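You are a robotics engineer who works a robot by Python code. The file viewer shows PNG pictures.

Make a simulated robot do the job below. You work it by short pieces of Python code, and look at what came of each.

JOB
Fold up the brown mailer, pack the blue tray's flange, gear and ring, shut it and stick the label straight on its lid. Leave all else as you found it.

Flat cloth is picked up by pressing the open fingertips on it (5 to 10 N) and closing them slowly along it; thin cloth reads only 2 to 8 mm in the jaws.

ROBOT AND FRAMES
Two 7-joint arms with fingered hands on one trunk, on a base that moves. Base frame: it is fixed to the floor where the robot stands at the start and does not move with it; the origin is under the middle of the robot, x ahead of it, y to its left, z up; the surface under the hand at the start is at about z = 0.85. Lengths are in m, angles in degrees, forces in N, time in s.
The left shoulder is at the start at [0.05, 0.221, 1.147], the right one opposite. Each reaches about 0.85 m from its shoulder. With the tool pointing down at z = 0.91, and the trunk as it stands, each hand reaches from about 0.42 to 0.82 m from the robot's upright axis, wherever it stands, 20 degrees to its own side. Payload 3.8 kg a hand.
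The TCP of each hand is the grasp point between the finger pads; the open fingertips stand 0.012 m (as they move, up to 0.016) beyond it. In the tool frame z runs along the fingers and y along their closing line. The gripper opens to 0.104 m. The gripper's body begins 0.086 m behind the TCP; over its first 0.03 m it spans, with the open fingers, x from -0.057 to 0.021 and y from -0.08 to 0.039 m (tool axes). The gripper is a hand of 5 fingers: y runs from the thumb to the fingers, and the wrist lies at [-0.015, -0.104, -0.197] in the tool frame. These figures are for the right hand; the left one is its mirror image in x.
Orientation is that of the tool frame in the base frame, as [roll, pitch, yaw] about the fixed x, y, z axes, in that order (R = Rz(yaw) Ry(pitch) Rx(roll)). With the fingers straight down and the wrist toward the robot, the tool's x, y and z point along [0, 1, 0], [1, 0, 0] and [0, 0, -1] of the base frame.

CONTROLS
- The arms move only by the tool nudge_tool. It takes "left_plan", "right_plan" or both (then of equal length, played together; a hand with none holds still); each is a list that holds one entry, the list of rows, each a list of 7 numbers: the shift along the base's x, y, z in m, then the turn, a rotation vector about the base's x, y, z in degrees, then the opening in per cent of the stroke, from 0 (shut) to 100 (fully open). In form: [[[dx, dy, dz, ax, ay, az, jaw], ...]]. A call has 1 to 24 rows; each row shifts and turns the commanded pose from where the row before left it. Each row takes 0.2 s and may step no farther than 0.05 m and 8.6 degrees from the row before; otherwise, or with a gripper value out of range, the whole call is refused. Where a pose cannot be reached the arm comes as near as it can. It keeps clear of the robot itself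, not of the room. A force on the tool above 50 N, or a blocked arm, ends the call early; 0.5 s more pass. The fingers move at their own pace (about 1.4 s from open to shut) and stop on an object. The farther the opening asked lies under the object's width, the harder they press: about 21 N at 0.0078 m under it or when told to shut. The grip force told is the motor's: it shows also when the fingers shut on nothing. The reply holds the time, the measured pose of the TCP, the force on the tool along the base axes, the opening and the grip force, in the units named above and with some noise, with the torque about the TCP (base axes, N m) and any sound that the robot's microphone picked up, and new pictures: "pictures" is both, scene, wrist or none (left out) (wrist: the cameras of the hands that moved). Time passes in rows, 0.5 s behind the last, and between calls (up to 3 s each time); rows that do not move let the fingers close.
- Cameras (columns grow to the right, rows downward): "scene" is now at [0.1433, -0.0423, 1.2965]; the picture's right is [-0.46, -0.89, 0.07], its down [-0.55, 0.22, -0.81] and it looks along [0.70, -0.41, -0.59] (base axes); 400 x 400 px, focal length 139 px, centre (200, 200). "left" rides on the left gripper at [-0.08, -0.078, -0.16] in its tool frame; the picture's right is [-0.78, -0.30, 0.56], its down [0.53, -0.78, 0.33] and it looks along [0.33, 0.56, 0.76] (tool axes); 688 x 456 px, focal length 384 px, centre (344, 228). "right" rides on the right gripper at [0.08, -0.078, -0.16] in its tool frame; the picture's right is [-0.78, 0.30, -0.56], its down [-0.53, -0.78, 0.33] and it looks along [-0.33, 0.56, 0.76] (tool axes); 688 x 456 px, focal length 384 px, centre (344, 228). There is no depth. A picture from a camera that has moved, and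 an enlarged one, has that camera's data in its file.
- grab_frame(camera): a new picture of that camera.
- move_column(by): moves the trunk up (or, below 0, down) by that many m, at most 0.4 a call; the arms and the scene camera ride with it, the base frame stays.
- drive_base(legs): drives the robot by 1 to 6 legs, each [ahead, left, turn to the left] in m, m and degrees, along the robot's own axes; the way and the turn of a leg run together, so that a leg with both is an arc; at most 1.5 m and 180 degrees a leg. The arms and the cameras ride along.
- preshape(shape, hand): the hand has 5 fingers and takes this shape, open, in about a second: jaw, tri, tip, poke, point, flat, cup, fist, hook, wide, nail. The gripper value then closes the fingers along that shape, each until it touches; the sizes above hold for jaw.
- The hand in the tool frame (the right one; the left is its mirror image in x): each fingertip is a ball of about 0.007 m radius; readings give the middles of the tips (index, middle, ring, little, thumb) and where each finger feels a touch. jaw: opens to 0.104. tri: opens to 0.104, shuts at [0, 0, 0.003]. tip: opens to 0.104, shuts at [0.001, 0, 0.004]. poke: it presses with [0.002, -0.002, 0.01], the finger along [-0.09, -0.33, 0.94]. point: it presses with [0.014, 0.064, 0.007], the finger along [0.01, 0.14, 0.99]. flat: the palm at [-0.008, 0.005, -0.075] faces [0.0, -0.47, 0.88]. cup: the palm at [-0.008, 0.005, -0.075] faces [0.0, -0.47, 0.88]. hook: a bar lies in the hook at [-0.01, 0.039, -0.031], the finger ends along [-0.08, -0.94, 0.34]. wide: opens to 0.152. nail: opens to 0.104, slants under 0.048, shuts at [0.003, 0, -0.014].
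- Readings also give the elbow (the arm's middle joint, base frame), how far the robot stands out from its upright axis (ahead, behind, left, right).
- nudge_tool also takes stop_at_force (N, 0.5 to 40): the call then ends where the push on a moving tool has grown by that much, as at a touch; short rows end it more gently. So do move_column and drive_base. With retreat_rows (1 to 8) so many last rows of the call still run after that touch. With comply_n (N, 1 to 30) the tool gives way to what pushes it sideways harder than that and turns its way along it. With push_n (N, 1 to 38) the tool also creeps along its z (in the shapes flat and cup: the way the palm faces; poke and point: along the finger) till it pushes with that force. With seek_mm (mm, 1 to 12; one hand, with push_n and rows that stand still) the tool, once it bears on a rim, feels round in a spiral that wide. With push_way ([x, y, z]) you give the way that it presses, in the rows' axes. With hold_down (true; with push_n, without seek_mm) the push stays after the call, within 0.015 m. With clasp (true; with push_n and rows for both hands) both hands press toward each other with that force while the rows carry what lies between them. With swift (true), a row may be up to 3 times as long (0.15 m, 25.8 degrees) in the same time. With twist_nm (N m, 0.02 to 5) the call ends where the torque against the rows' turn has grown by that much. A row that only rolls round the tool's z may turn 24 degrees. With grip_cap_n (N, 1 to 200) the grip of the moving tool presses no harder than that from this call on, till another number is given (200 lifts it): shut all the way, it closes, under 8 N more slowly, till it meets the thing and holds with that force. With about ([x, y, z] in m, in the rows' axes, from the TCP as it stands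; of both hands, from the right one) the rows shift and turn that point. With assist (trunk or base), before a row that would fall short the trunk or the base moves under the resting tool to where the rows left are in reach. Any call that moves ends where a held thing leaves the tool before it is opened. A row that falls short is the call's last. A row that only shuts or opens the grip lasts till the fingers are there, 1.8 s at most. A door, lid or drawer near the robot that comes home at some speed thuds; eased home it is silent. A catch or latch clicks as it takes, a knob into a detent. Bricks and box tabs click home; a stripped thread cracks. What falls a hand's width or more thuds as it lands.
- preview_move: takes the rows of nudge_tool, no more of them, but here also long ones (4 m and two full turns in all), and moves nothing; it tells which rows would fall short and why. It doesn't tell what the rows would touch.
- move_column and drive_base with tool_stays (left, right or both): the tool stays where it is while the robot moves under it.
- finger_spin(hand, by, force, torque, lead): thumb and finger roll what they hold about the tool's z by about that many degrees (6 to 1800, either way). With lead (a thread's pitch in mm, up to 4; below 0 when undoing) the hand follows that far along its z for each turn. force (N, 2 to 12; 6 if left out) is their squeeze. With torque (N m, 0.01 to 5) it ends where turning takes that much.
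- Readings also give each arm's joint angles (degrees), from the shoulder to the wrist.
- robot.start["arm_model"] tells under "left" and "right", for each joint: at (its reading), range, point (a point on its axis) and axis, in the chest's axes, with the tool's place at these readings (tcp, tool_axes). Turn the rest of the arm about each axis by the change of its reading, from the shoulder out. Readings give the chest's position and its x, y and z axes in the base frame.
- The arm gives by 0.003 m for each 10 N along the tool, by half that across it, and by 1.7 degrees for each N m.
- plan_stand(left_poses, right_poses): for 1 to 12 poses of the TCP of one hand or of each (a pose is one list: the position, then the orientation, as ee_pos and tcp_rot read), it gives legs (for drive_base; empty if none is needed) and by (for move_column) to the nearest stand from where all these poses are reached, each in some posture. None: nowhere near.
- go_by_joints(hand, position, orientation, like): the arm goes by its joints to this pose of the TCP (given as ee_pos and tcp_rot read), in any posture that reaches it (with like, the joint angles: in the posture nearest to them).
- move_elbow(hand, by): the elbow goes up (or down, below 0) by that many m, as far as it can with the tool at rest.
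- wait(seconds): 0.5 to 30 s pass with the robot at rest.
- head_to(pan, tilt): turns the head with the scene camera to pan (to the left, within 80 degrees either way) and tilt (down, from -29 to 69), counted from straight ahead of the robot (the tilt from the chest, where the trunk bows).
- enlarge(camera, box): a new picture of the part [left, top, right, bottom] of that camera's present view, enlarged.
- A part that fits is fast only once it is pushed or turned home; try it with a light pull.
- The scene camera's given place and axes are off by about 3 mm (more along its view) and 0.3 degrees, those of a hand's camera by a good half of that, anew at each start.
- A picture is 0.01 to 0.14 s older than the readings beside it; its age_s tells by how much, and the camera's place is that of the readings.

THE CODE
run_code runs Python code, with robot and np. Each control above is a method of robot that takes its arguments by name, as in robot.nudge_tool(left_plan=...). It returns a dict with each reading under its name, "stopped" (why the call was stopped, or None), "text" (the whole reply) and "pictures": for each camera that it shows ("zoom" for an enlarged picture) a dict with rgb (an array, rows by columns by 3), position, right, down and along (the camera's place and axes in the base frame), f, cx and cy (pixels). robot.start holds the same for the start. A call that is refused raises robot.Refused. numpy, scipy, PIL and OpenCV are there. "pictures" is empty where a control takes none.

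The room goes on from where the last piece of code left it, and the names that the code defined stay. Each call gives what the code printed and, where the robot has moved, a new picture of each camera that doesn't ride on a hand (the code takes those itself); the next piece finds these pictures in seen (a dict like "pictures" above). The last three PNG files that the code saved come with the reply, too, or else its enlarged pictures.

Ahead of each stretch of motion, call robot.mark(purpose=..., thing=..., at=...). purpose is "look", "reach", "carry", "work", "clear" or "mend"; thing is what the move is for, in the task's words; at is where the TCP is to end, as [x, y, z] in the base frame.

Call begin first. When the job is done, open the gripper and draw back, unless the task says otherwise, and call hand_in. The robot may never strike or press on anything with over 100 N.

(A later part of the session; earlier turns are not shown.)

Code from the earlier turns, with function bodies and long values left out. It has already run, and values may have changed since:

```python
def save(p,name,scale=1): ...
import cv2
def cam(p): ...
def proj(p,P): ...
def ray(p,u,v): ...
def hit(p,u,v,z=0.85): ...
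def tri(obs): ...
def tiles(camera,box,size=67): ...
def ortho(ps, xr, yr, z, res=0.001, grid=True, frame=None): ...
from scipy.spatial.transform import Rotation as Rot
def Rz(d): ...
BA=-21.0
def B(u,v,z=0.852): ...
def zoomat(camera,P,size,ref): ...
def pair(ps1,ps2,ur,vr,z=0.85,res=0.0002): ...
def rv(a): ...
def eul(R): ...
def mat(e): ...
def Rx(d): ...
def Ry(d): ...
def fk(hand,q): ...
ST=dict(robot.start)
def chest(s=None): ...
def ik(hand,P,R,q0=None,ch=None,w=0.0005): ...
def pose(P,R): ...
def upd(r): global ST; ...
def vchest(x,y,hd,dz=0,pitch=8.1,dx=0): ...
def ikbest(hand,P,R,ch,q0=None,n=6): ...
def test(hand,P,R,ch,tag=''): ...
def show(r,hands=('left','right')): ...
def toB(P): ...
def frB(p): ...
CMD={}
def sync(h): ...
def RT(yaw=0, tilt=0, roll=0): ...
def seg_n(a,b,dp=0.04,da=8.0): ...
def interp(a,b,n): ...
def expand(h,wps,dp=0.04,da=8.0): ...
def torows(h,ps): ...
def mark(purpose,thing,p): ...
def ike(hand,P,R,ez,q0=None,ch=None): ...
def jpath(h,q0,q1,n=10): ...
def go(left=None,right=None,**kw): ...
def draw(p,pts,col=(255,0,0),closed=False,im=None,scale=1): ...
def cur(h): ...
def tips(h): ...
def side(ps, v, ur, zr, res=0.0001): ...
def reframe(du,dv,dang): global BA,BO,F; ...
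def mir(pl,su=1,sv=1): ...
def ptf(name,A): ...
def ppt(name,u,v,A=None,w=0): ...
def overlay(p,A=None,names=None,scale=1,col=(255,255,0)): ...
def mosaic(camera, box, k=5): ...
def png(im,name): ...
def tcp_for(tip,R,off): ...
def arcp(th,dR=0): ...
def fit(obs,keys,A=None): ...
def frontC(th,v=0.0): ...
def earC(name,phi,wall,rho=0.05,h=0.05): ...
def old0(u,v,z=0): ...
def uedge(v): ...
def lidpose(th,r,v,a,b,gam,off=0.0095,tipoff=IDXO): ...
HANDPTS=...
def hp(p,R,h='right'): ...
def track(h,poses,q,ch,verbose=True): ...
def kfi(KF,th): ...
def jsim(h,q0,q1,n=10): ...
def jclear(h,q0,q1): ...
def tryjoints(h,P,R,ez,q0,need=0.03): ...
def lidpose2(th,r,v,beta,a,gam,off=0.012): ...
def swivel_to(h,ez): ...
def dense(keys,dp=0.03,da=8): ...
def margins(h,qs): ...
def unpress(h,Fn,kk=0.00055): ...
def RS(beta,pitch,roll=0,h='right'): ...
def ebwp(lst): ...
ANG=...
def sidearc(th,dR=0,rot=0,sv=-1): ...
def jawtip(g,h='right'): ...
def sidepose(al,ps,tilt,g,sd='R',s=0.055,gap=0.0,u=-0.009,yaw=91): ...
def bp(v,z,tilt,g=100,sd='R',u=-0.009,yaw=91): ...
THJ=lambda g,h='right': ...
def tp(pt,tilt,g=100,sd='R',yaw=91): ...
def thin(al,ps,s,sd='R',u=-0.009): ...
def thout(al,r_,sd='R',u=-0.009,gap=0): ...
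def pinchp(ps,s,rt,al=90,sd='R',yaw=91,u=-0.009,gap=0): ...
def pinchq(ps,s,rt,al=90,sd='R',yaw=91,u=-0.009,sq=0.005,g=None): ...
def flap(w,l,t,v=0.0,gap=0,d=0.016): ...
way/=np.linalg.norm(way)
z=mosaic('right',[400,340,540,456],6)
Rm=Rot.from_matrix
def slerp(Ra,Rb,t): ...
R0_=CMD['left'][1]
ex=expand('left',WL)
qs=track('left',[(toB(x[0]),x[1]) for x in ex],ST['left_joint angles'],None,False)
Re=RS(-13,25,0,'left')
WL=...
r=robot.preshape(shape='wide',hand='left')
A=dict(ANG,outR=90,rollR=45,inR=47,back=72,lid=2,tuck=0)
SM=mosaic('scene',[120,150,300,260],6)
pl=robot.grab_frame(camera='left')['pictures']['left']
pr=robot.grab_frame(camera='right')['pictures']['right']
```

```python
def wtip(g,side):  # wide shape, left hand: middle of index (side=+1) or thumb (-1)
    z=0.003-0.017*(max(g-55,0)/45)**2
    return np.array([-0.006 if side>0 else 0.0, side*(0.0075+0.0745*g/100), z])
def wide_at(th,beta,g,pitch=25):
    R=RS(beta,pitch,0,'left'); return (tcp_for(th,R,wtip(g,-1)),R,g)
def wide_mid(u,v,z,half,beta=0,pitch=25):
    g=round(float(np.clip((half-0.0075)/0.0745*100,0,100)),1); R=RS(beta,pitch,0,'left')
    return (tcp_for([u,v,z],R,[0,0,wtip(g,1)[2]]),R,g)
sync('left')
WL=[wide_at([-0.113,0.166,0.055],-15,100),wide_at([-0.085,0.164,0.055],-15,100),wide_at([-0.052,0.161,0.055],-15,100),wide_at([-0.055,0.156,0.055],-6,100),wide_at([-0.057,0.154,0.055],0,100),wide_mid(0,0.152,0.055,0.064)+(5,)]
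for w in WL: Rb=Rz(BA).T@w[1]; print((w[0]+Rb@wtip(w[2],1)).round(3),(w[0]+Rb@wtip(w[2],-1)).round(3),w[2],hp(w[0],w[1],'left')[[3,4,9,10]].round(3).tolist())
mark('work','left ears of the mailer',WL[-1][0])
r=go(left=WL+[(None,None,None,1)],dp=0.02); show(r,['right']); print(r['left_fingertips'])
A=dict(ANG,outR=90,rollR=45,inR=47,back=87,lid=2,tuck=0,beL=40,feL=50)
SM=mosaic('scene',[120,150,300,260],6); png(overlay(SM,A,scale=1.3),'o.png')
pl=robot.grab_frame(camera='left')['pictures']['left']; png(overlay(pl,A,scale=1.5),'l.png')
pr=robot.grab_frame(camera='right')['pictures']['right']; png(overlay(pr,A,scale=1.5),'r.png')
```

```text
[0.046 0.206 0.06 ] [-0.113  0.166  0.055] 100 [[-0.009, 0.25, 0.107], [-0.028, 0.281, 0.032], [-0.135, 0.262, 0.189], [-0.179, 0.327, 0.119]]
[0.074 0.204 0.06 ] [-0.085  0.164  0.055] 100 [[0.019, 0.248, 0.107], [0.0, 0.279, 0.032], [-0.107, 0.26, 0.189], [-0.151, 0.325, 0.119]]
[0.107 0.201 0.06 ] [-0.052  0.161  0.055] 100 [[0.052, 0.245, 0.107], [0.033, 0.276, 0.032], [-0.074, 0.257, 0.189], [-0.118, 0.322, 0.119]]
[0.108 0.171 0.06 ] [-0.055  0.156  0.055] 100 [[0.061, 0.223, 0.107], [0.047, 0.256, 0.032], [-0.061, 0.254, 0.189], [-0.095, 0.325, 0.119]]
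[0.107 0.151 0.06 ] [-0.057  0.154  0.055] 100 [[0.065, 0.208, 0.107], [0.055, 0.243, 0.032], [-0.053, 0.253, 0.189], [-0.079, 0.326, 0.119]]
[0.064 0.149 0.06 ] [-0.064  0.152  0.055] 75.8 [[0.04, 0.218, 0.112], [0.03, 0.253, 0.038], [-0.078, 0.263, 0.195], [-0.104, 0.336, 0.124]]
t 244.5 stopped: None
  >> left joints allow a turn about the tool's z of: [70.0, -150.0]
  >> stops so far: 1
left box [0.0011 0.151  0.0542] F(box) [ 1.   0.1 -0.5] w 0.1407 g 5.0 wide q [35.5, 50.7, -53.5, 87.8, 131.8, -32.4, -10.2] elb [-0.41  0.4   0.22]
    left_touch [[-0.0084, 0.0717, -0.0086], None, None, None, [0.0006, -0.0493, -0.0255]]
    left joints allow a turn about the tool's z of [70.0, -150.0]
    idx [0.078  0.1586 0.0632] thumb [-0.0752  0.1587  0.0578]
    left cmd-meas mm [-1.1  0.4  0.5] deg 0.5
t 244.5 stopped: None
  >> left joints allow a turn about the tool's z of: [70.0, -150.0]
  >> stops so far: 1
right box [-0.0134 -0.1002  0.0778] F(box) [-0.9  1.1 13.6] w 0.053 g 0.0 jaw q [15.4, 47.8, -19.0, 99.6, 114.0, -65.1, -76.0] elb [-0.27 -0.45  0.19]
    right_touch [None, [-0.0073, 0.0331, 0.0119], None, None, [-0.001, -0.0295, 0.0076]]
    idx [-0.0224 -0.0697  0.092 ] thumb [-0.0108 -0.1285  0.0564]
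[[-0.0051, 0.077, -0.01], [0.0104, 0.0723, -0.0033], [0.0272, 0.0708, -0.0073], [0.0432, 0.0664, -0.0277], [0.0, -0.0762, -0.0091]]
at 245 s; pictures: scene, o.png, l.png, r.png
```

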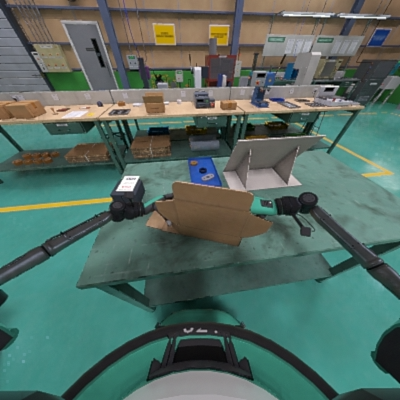

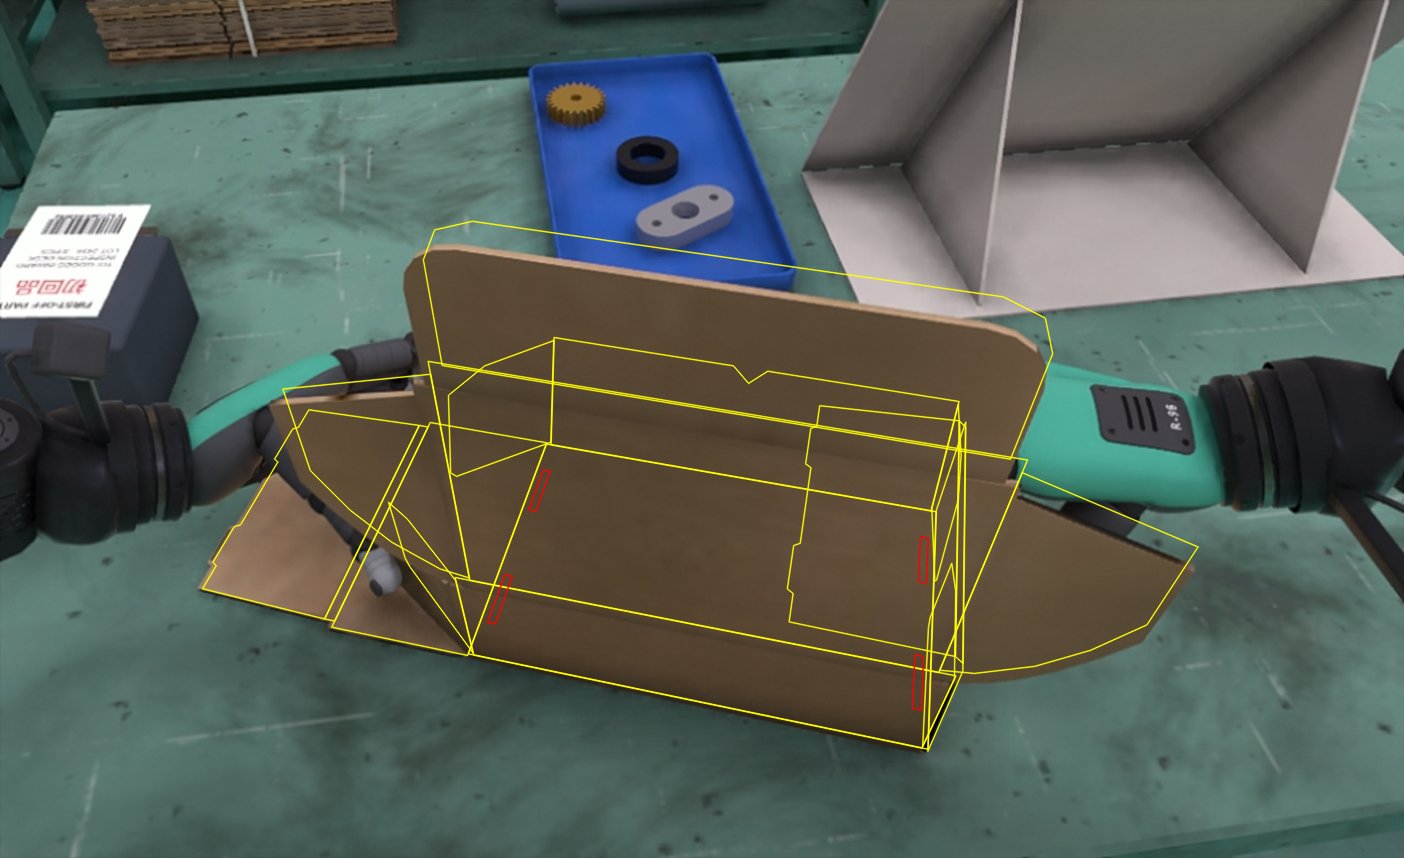

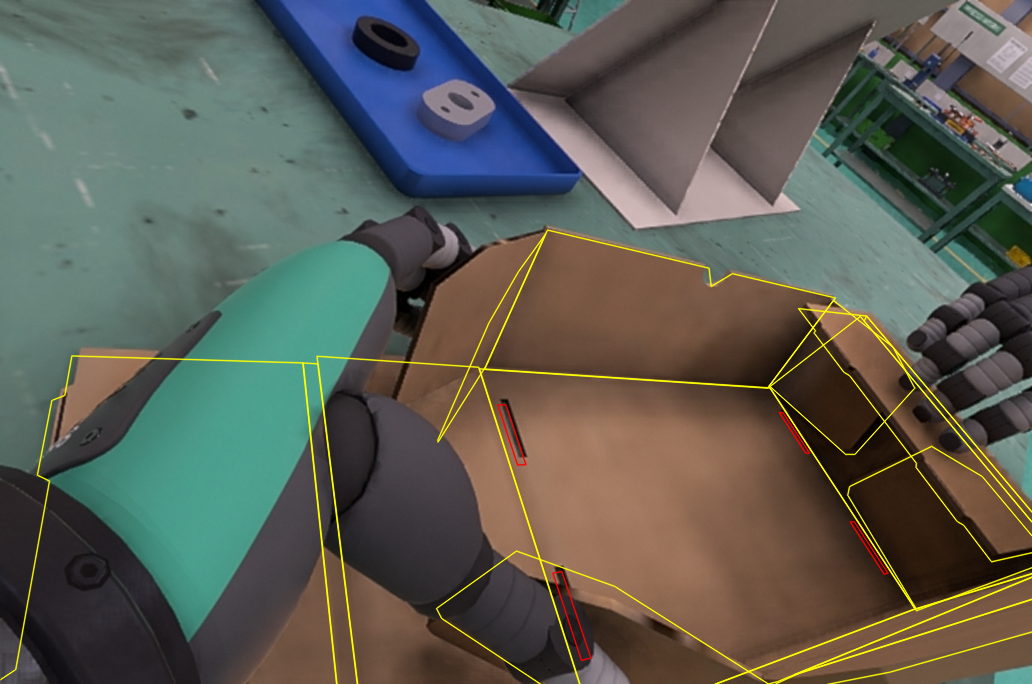

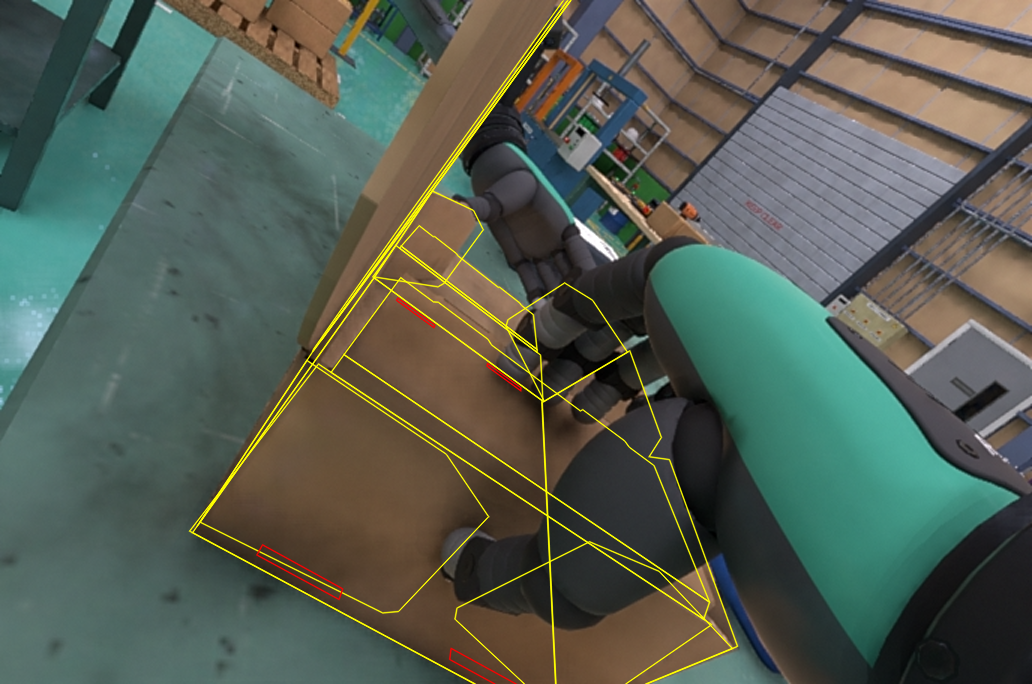

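```python
sync('right'); CMD['right'][2]=51
p=cur('right')+[0,0,0.010]
wl=wide_mid(0,0.150,0.055,0.050)
mark('work','left ears of the mailer',wl[0])
r=go(right=[(p,None,51,2),(None,None,None,4)],left=[(wl[0],wl[1],wl[2],1),(None,None,None,5)]); print(r['left_fingertips'])
sync('right')
A=dict(ANG,outR=90,rollR=42,inR=44,back=87,front=87,lid=2,tuck=0,beL=50,feL=50)
SM=mosaic('scene',[120,150,300,260],6); png(overlay(SM,A,scale=1.3),'o.png')
pl=robot.grab_frame(camera='left')['pictures']['left']; png(overlay(pl,A,scale=1.5),'l.png')
pr=robot.grab_frame(camera='right')['pictures']['right']; png(overlay(pr,A,scale=1.5),'r.png')
```

```text
t 246.2 stopped: None
  >> left joints allow a turn about the tool's z of: [80.0, -150.0]
  >> right joints allow a turn about the tool's z of: [40.0, -130.0]
  >> stops so far: 1
left box [0.0014 0.1506 0.056 ] F(box) [-0.1  2.1  0.1] w 0.1166 g 5.3 wide q [35.3, 51.1, -53.2, 88.1, 131.9, -32.4, -10.1] elb [-0.41  0.4   0.22]
    left_mean force [1.01, 0.93, 0.44]
    left_touch [[-0.0078, 0.0635, 0.0007], None, None, None, [-0.0035, -0.0601, 0.0022]]
    left joints allow a turn about the tool's z of [80.0, -150.0]
    idx [0.0681 0.1498 0.0626] thumb [-0.0636  0.1519  0.0567]
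right box [-0.0143 -0.1033  0.08  ] F(box) [-0.2 -1.1  0.1] w 0.0507 g 0.0 jaw q [15.7, 48.6, -19.1, 100.5, 113.3, -65.2, -74.3] elb [-0.27 -0.45  0.19]
    right_mean force [-0.27, -0.27, 2.61]
    right_touch [None, [-0.0101, 0.0283, 0.0117], None, None, [0.0009, -0.0277, 0.0074]]
    right joints allow a turn about the tool's z of [40.0, -130.0]
    idx [-0.0233 -0.0726  0.0936] thumb [-0.011  -0.1306  0.0604]
    left cmd-meas mm [-1.4  2.1  0.3] deg 0.5
    right cmd-meas mm [0.9 3.1 7.8] deg 1.3
[[-0.0064, 0.0667, -0.0015], [0.0117, 0.0626, 0.0028], [0.0265, 0.0601, -0.0012], [0.0435, 0.0585, -0.0198], [0.0, -0.065, -0.0019]]
at 247 s; pictures: scene, o.png, l.png, r.png
```

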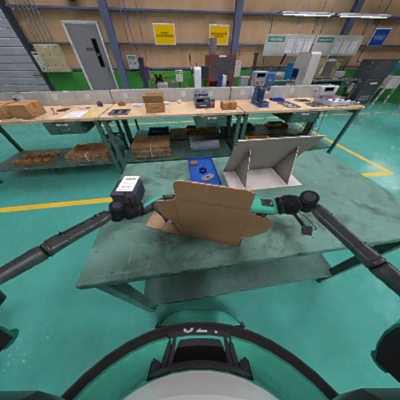

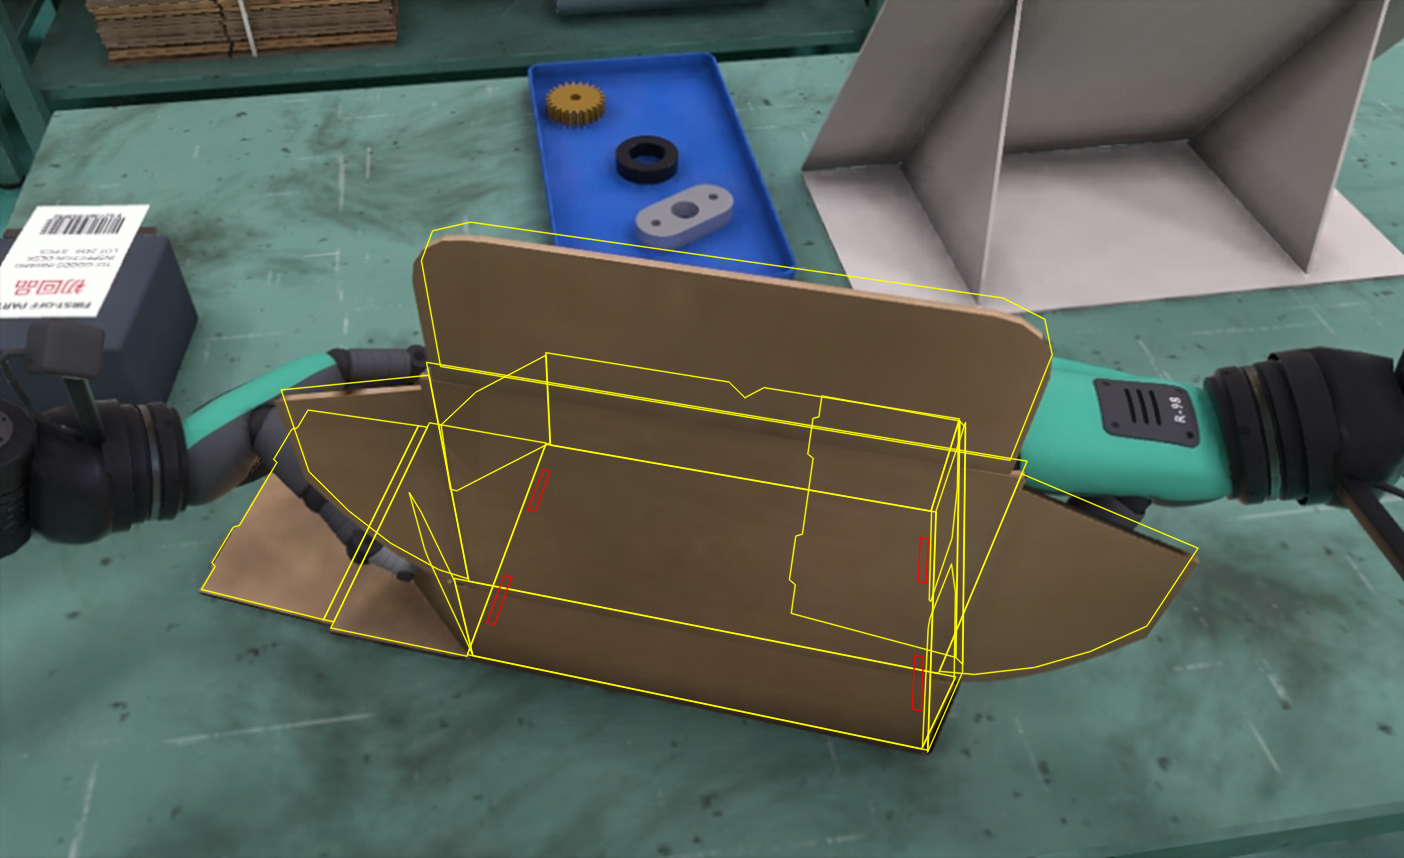

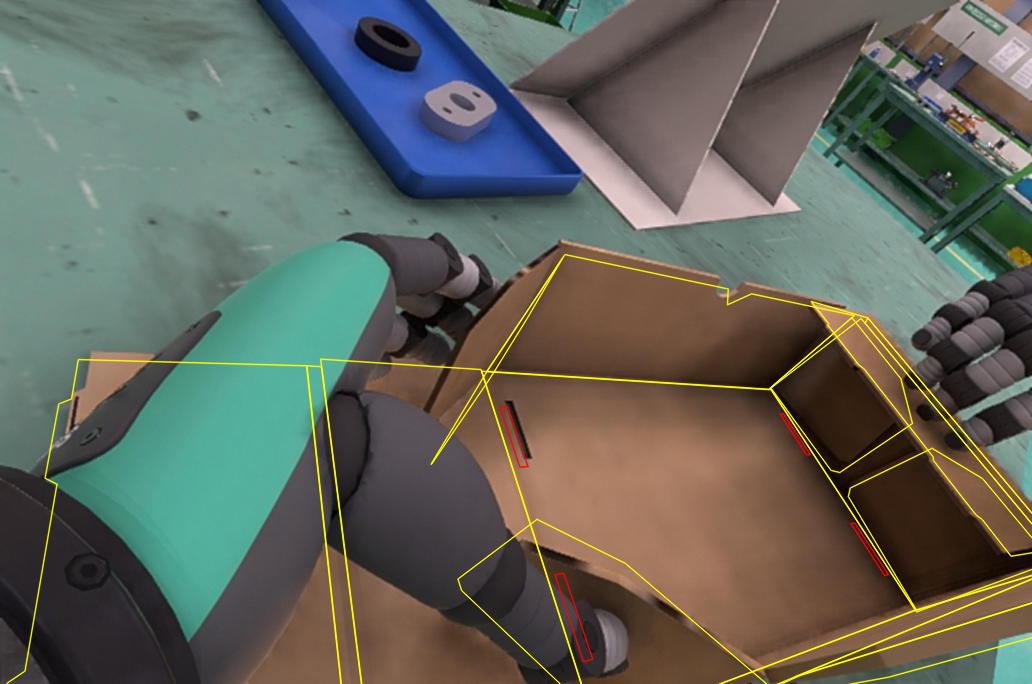

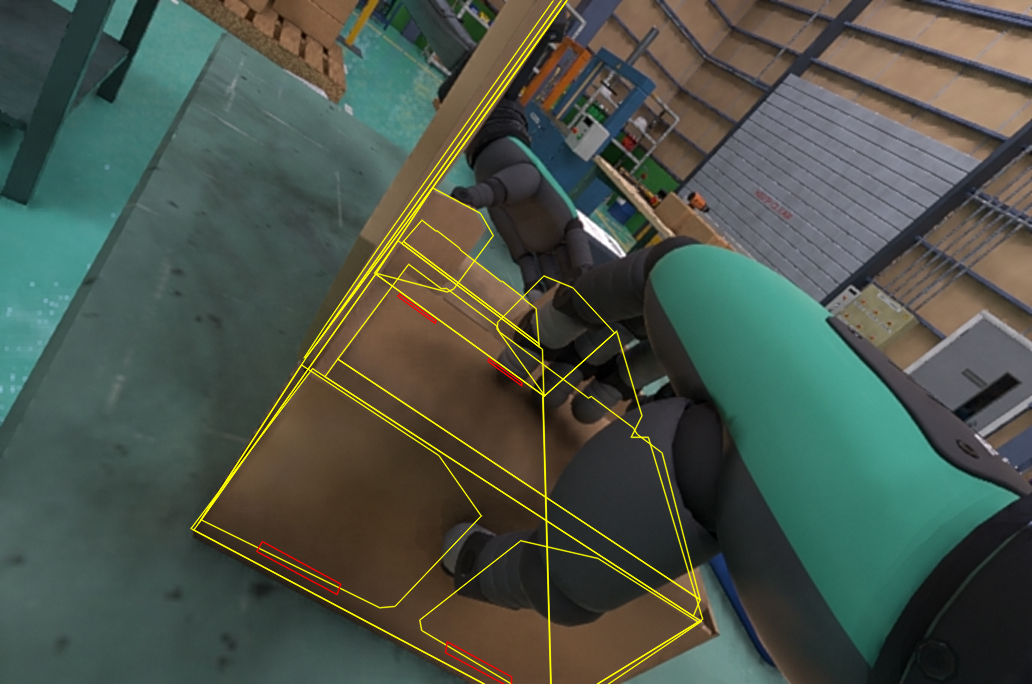

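```python
rr=robot.grab_frame(camera='left'); pl=rr['pictures']['left']; print(rr.keys()); print(rr['text'][:600])
png(overlay(pl,A,scale=1.5),'l.png')
z=mosaic('left',[480,170,688,420],4); png(overlay(z,A,scale=1.1),'z.png')
```

```text
dict_keys(['stopped', 'text', 'taken', 'pictures'])
taken
at 247 s; pictures: l.png, z.png
```

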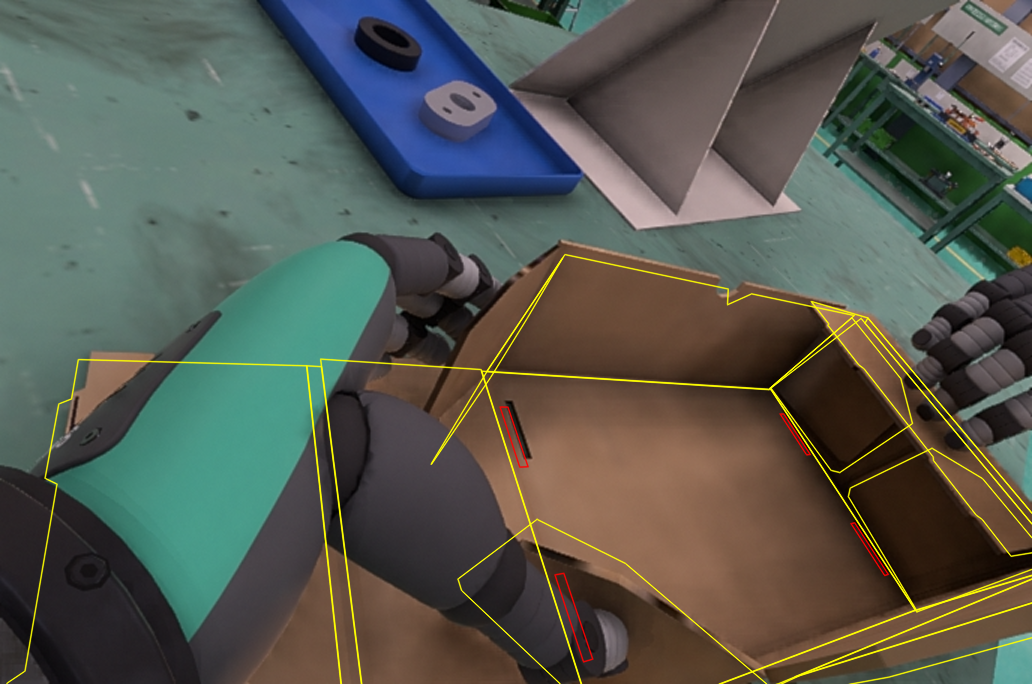

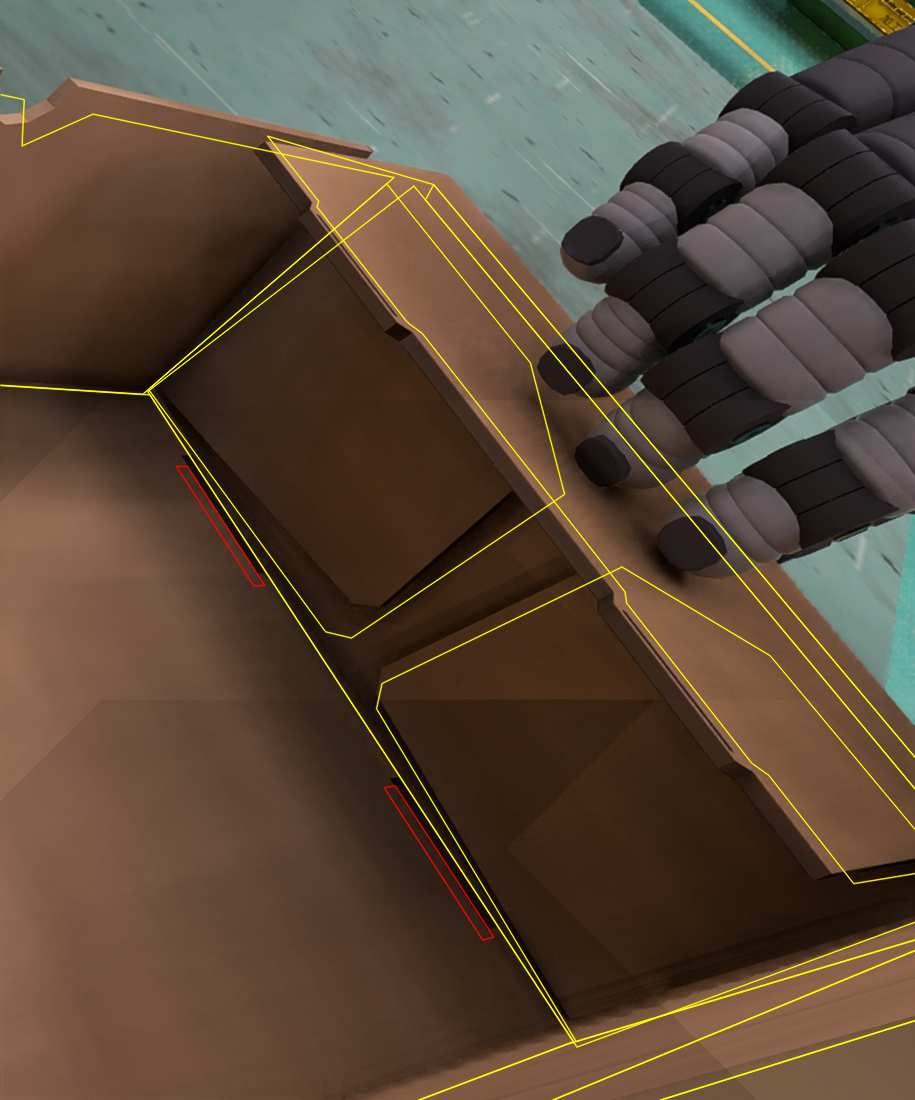

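```python
wl=wide_mid(-0.003,0.149,0.055,0.050)
mark('work','left ears of the mailer',wl[0])
r=go(left=[(wl[0],wl[1],38,1),(None,None,None,2)]); print(r['left_fingertips'])
sync('right'); CMD['right'][2]=49
plan=[(100,.046,.052,94,49),(112,.047,.047,93,49),(122,.048,.043,92,46)]
W=[pinchq(ps,s,rt,yaw=yw,u=-0.014,g=g)[0] for ps,s,rt,yw,g in plan]
mark('work','right inner wall of the mailer',W[-1][0])
r=go(right=W,dp=0.008,da=4,stop_at_force=11); show(r,['left'])
A=dict(ANG,outR=90,rollR=60,inR=62,back=87,front=87,lid=2,tuck=0,beL=50,feL=50)
pl=robot.grab_frame(camera='left')['pictures']['left']; png(overlay(pl,A,scale=1.5),'l.png')
pr=robot.grab_frame(camera='right')['pictures']['right']; png(overlay(pr,A,scale=1.5),'r.png')
z=mosaic('left',[480,170,688,420],4); png(overlay(z,A,scale=1.0),'z.png')
```

```text
t 247.7 stopped: None
  >> left joints allow a turn about the tool's z of: [80.0, -150.0]
  >> stops so far: 1
left box [-0.0021  0.1522  0.0552] F(box) [0.3 0.7 0.7] w 0.1071 g 4.8 wide q [35.1, 51.4, -53.2, 88.6, 131.9, -32.3, -10.0] elb [-0.42  0.4   0.22]
    left_mean force [1.34, 1.48, 0.76]
    left_touch [[-0.0083, 0.0575, 0.0047], [0.0088, 0.0506, 0.0086], None, None, [-0.0019, -0.0534, 0.0043]]
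    left joints allow a turn about the tool's z of [80.0, -150.0]
    idx [0.0586 0.1498 0.0595] thumb [-0.0609  0.1505  0.0549]
    left cmd-meas mm [-0.9 -0.5  1.1] deg 0.5
[[-0.0051, 0.0606, 0.0008], [0.0115, 0.0543, 0.0041], [0.0282, 0.0546, 0.0014], [0.0425, 0.05, -0.0166], [-0.0003, -0.0588, 0.0012]]
t 249.3 stopped: None
  >> right joints allow a turn about the tool's z of: [140.0, -140.0]
  >> stops so far: 1
right box [-0.0129 -0.1     0.0597] F(box) [ 0.1 -1.   1.8] w 0.0485 g 0.1 jaw q [19.3, 50.9, -25.1, 104.0, 101.7, -62.0, -63.7] elb [-0.26 -0.46  0.2 ]
    right_touch [[0.0064, 0.0265, 0.0074], None, None, None, [0.0002, -0.0249, 0.0053]]
    right joints allow a turn about the tool's z of [140.0, -140.0]
    idx [-0.0193 -0.0703  0.0669] thumb [-0.0115 -0.1293  0.0455]
    right cmd-meas mm [-3.  -0.2 -1.8] deg 0.4
t 249.3 stopped: None
  >> right joints allow a turn about the tool's z of: [140.0, -140.0]
  >> stops so far: 1
left box [-0.0022  0.1516  0.0553] F(box) [0.1 1.5 1.2] w 0.0927 g 4.9 wide q [35.0, 51.3, -53.2, 88.7, 131.9, -32.3, -10.0] elb [-0.42  0.4   0.22]
    left_touch [[-0.008, 0.0492, 0.009], None, None, None, [-0.0021, -0.0474, 0.0086]]
    idx [0.0516 0.1449 0.0585] thumb [-0.0533  0.1482  0.0529]
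at 249 s; pictures: scene, l.png, r.png, z.png
```

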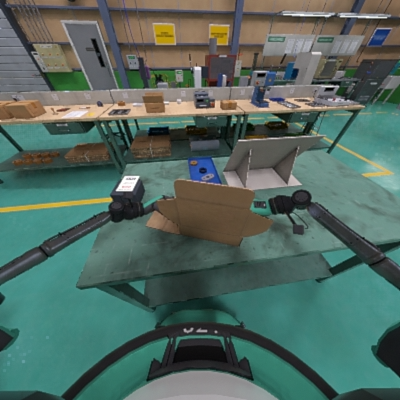

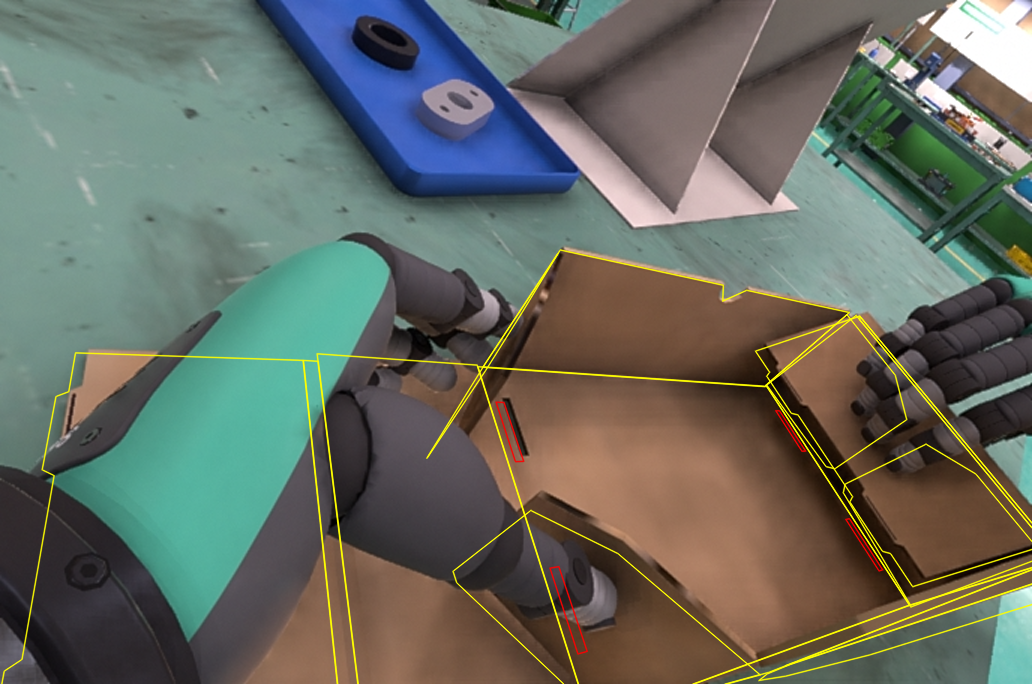

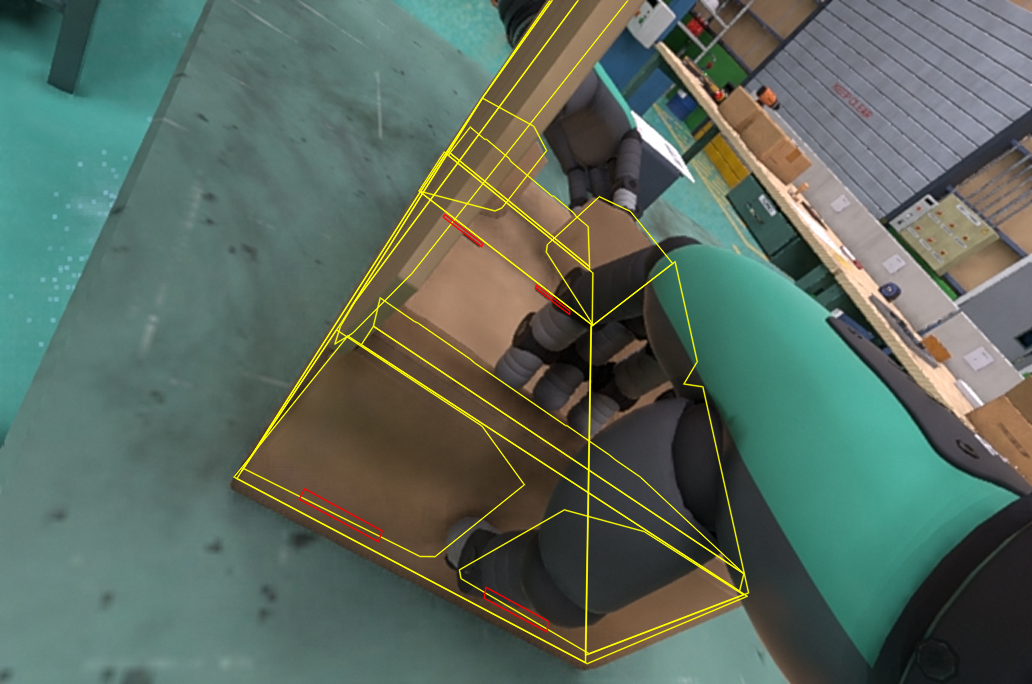

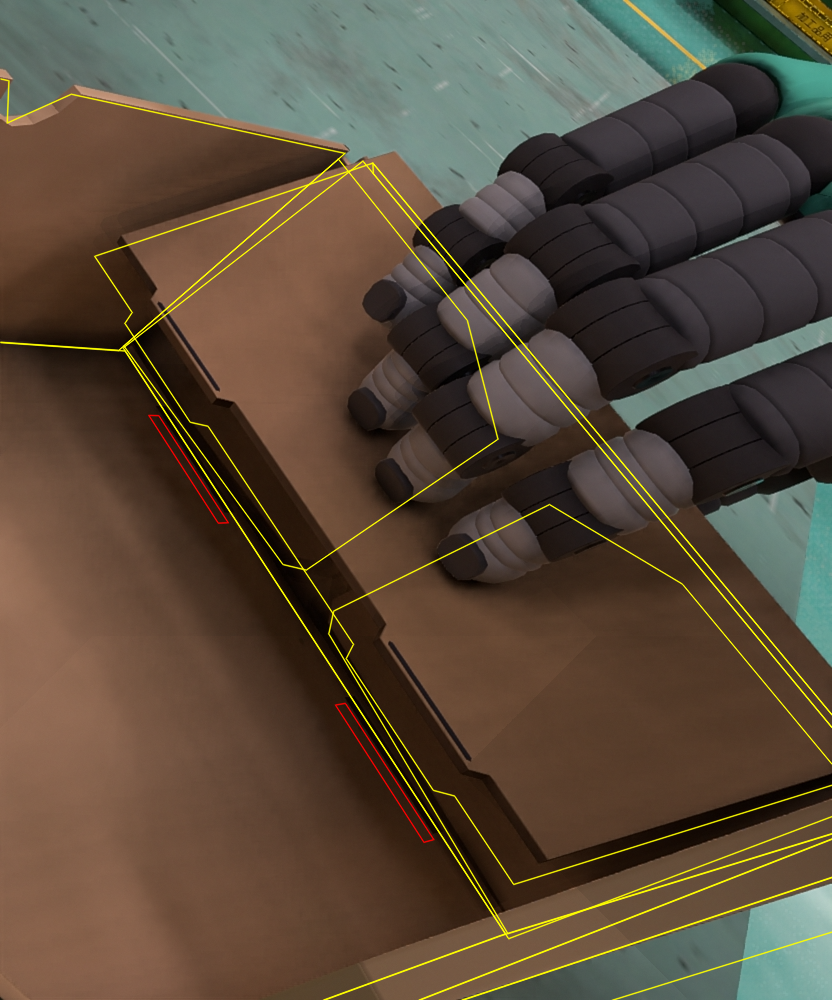

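```python
plan=[(135,.047,.040,92,38),(150,.046,.037,91.5,28),(163,.045,.035,91,18),(172,.045,.034,91,11)]
W=[]
for ps,s,rt,yw,g in plan:
    w,t,ix,L=pinchq(ps,s,rt,yaw=yw,u=-0.013,sq=0.001); print(ps,round(t,1),w[2],ix.round(3),w[0].round(3)); W.append(w+(3,))
mark('work','right inner wall of the mailer',W[-1][0])
r=go(right=W+[(None,None,None,2)],dp=0.008,da=4,stop_at_force=14,grip_cap_n=200); show(r,['left'])
A=dict(ANG,outR=90,rollR=86,inR=86,back=88,front=88,lid=2,tuck=0,beL=65,feL=65)
pl=robot.grab_frame(camera='left')['pictures']['left']; png(overlay(pl,A,scale=1.5),'l.png')
pr=robot.grab_frame(camera='right')['pictures']['right']; png(overlay(pr,A,scale=1.5),'r.png')
z=mosaic('left',[480,170,688,420],4); png(z['rgb'],'z.png')
```

```text
135 -15.6 39.8 [-0.013 -0.075  0.055] [-0.015 -0.103  0.051]
150 -11.0 30.6 [-0.013 -0.084  0.046] [-0.015 -0.107  0.045]
163 -7.8 21.7 [-0.013 -0.093  0.04 ] [-0.016 -0.111  0.041]
172 -4.9 15.2 [-0.013 -0.099  0.037] [-0.016 -0.114  0.039]
t 252.6 stopped: None
  >> right joints allow a turn about the tool's z of: [130.0, -150.0]
  >> stops so far: 1
right box [-0.0135 -0.1145  0.042 ] F(box) [ 0.6 -2.   6.4] w 0.0209 g 15.9 jaw q [26.6, 52.4, -32.9, 107.0, 86.5, -66.3, -49.6] elb [-0.24 -0.46  0.21]
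    right_mean force [-0.07, -1.29, 6.92]
    right_touch [[0.0061, 0.0121, 0.0039], [-0.0104, 0.0119, 0.0035], [-0.0275, 0.0112, 0.0013], None, [-0.0001, -0.0068, 0.0022]]
    right joints allow a turn about the tool's z of [130.0, -150.0]
    idx [-0.02   -0.0987  0.0403] thumb [-0.0132 -0.1262  0.041 ]
    right cmd-meas mm [-2.2  0.2 -3.1] deg 0.1
t 252.6 stopped: None
  >> right joints allow a turn about the tool's z of: [130.0, -150.0]
  >> stops so far: 1
left box [-0.0021  0.1518  0.0552] F(box) [ 0.8  1.1 -0.1] w 0.0926 g 5.1 wide q [35.0, 51.3, -53.2, 88.6, 131.9, -32.3, -10.0] elb [-0.42  0.4   0.22]
    left_mean force [1.09, 1.23, -0.12]
    left_touch [[-0.007, 0.0453, 0.0096], None, None, None, [-0.0024, -0.0445, 0.0102]]
    idx [0.0461 0.1447 0.0579] thumb [-0.0523  0.1478  0.0536]
at 253 s; pictures: scene, l.png, r.png, z.png
```

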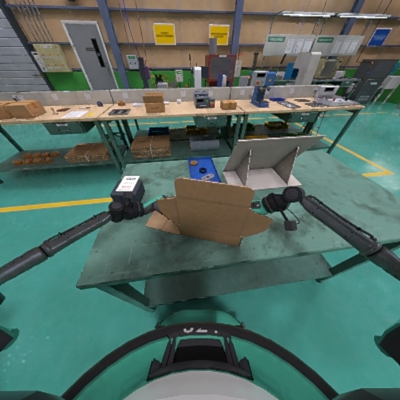

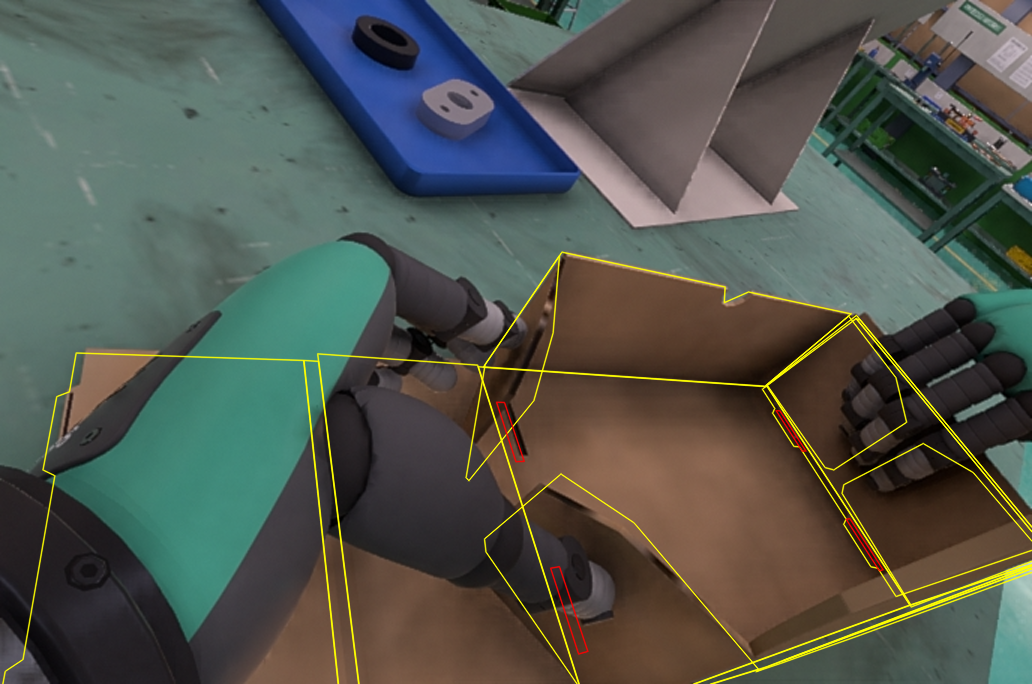

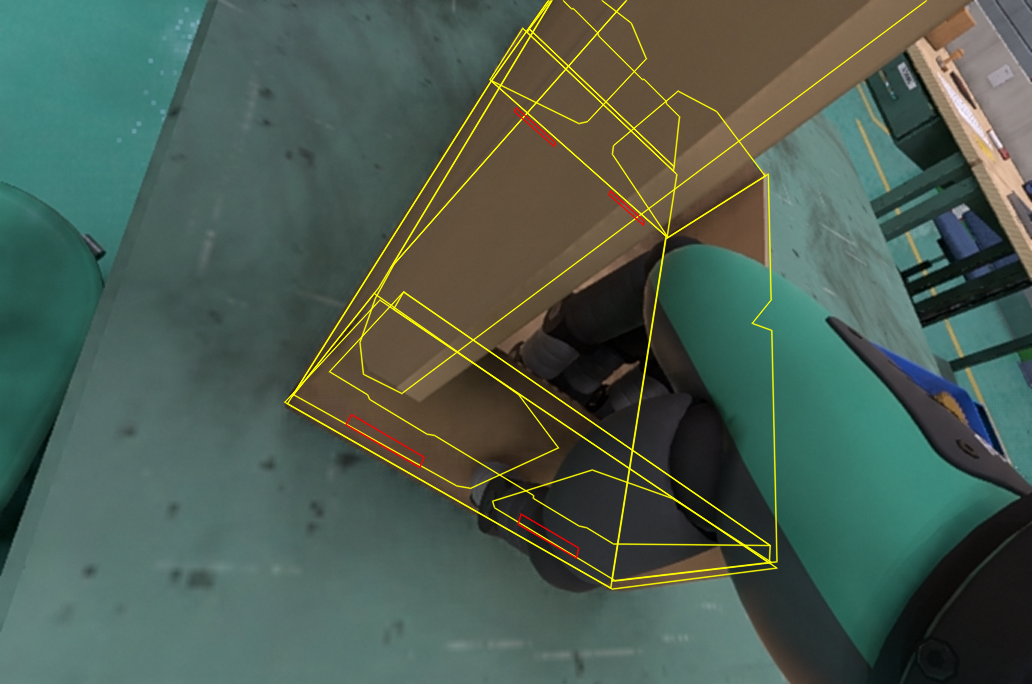

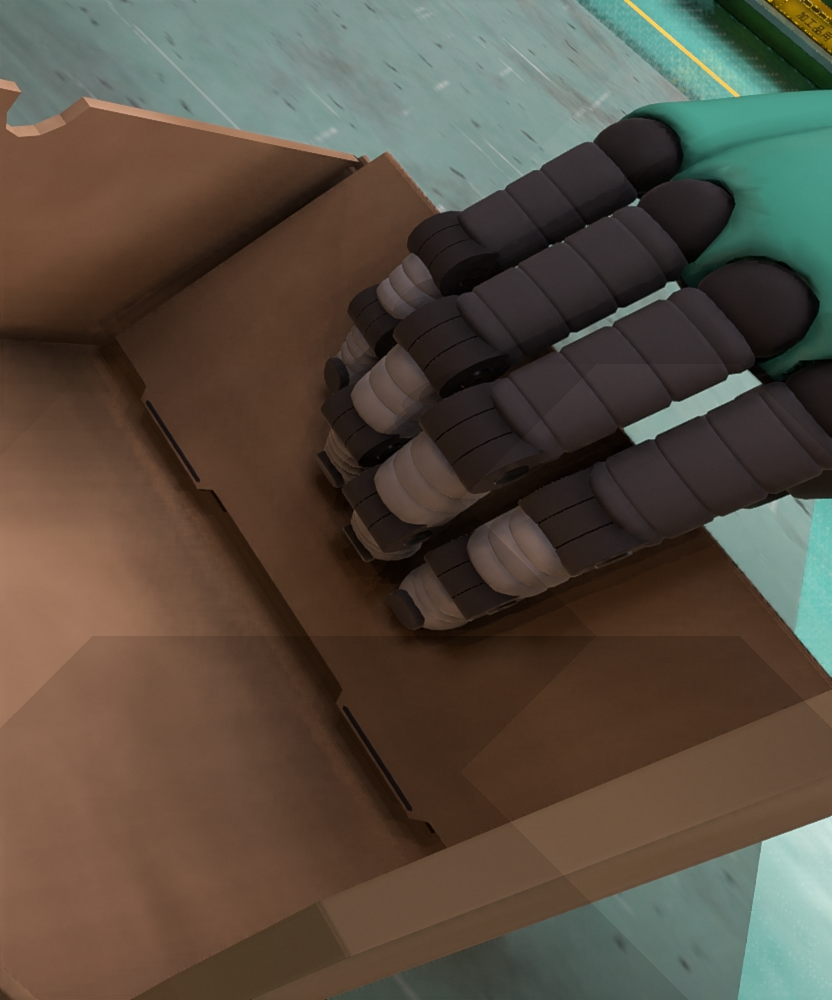

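```python
p=cur('right')+[0,-0.004,0.003]
mark('work','right inner wall of the mailer',p)
r=go(right=[(p,None,0,2),(None,None,0,4)]); print(r['text'])
z=mosaic('left',[480,170,688,420],4); png(z['rgb'],'z.png')
```

```text
t 254.7 stopped: None
  >> right joints allow a turn about the tool's z of: [130.0, -150.0]
  >> stops so far: 1
right box [-0.0152 -0.1197  0.0436] F(box) [ 0.  -1.4 -0.5] w 0.0184 g 21.0 jaw q [26.1, 53.1, -32.5, 107.5, 87.1, -66.4, -49.8] elb [-0.24 -0.46  0.22]
    right_mean force [-0.22, -0.22, 0.87]
    right_touch [[0.006, 0.0116, 0.0037], [-0.0103, 0.0113, 0.0044], [-0.0268, 0.0101, 0.0002], None, [0.0002, -0.0068, 0.0018]]
    right joints allow a turn about the tool's z of [130.0, -150.0]
    idx [-0.0218 -0.1028  0.0408] thumb [-0.015  -0.1308  0.0409]
    right cmd-meas mm [-0.6  1.5 -1.7] deg 0.1
time: 254.7
left_ee_pos: [0.6027, -0.0532, 0.9056]
left_tcp_rot: [179.7, 65.2, 56.0]
left_contact_force: [0.3, 1.1, 0.4]
left_mean force: [0.27, 0.47, -0.17]
left_wrist_torque: [0.02, -0.03, -0.02]
left_grip_width: 0.0927
left_grasp_force: 5.1
left_shape: wide
left_fingertips: [[-0.0055, 0.0481, 0.0056], [0.0116, 0.0471, 0.0043], [0.0282, 0.0462, -0.0002], [0.0427, 0.0469, -0.0146], [0.0001, -0.0499, 0.0047]]
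left_touch: [[-0.0072, 0.0446, 0.0107], -, -, -, [-0.0021, -0.0445, 0.0105]]
left_joint angles: [35.0, 51.3, -53.2, 88.7, 131.8, -32.2, -10.0]
left_elbow: [0.3987, 0.3902, 1.0671]
right_ee_pos: [0.4387, -0.27, 0.8936]
right_tcp_rot: [175.1, 0.0, 147.0]
right_contact_force: [-0.8, -1.2, -0.5]
right_mean force: [-0.22, -0.22, 0.87]
right_wrist_torque: [-0.03, 0.03, -0.01]
right_grip_width: 0.0184
right_grasp_force: 21.0
right_shape: jaw
right_fingertips: [[0.0063, 0.0167, 0.0042], [-0.0101, 0.0154, 0.0036], [-0.0265, 0.0165, -0.0011], [-0.0433, 0.0145, -0.012], [0.0, -0.0113, 0.0017]]
right_touch: [[0.006, 0.0116, 0.0037], [-0.0103, 0.0113, 0.0044], [-0.0268, 0.0101, 0.0002], -, [0.0002, -0.0068, 0.0018]]
right_joint angles: [26.1, 53.1, -32.5, 107.5, 87.1, -66.4, -49.8]
right_elbow: [0.0615, -0.4241, 1.0683]
right joints allow a turn about the tool's z of: [130.0, -150.0]
trunk travel left (down, up): [-0.303, 0.153]
robot x, y, heading: [0.1065, 0.0377, -20.9]
stands out: [0.576, 0.378, 0.511, 0.525]
chest position: [0.0945, 0.0401, 1.2321]
chest axes: [[0.9311, -0.3592, -0.0633], [0.36, 0.933, 0.0001], [0.059, -0.0229, 0.998]]
head pan, tilt: [-0.1, 42.1]
stops so far: 1
at 255 s; pictures: scene, z.png
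```

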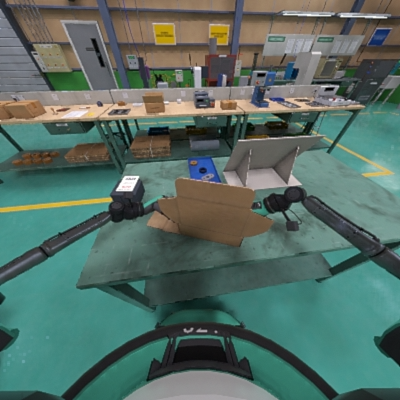

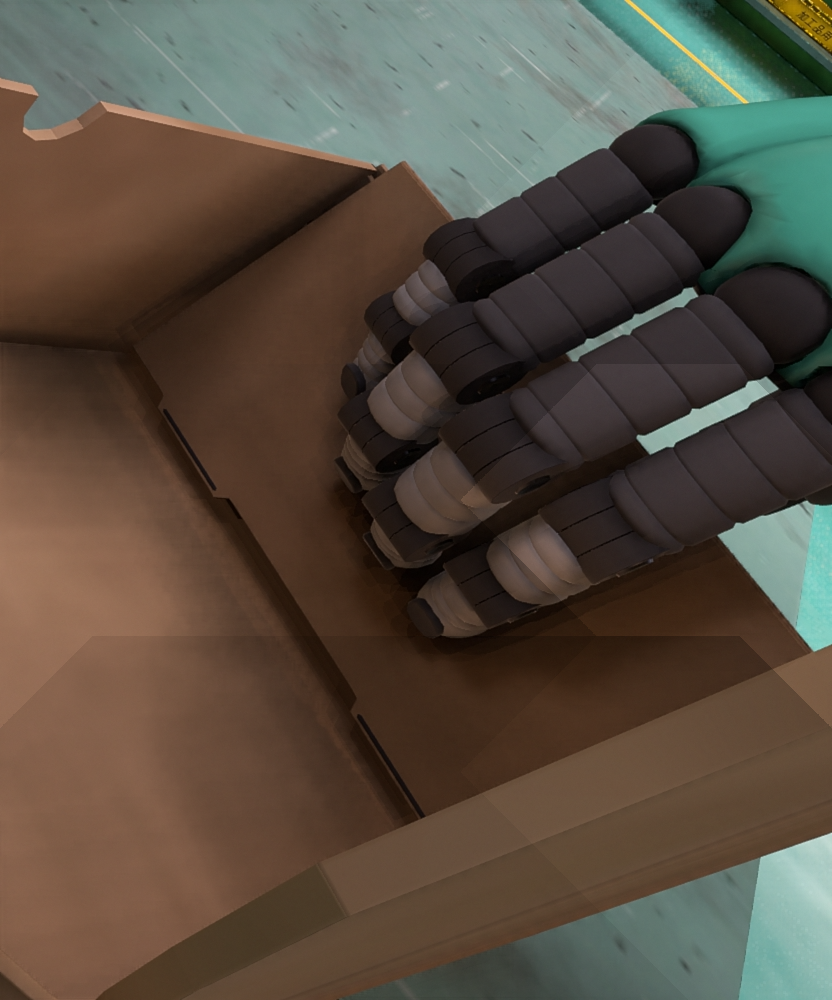

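```python
A=dict(ANG,outR=90,rollR=80,inR=86,back=88,front=88,lid=2,tuck=0,beL=60,feL=60)
z=mosaic('left',[490,230,604,400],6); im=z['rgb'].astype(float); im=np.clip((im/255)**0.6*255,0,255).astype('uint8'); z2=dict(z,rgb=im)
png(cv2.resize(im,None,fx=1.4,fy=1.4,interpolation=cv2.INTER_CUBIC),'z.png'); png(overlay(z2,A,scale=1.4),'zo.png')
zz=mosaic('left',[540,190,620,250],6); im=np.clip((zz['rgb']/255)**0.6*255,0,255).astype('uint8'); png(cv2.resize(im,None,fx=2,fy=2,interpolation=cv2.INTER_CUBIC),'z2.png')
```

```text
at 255 s; pictures: z.png, zo.png, z2.png
```

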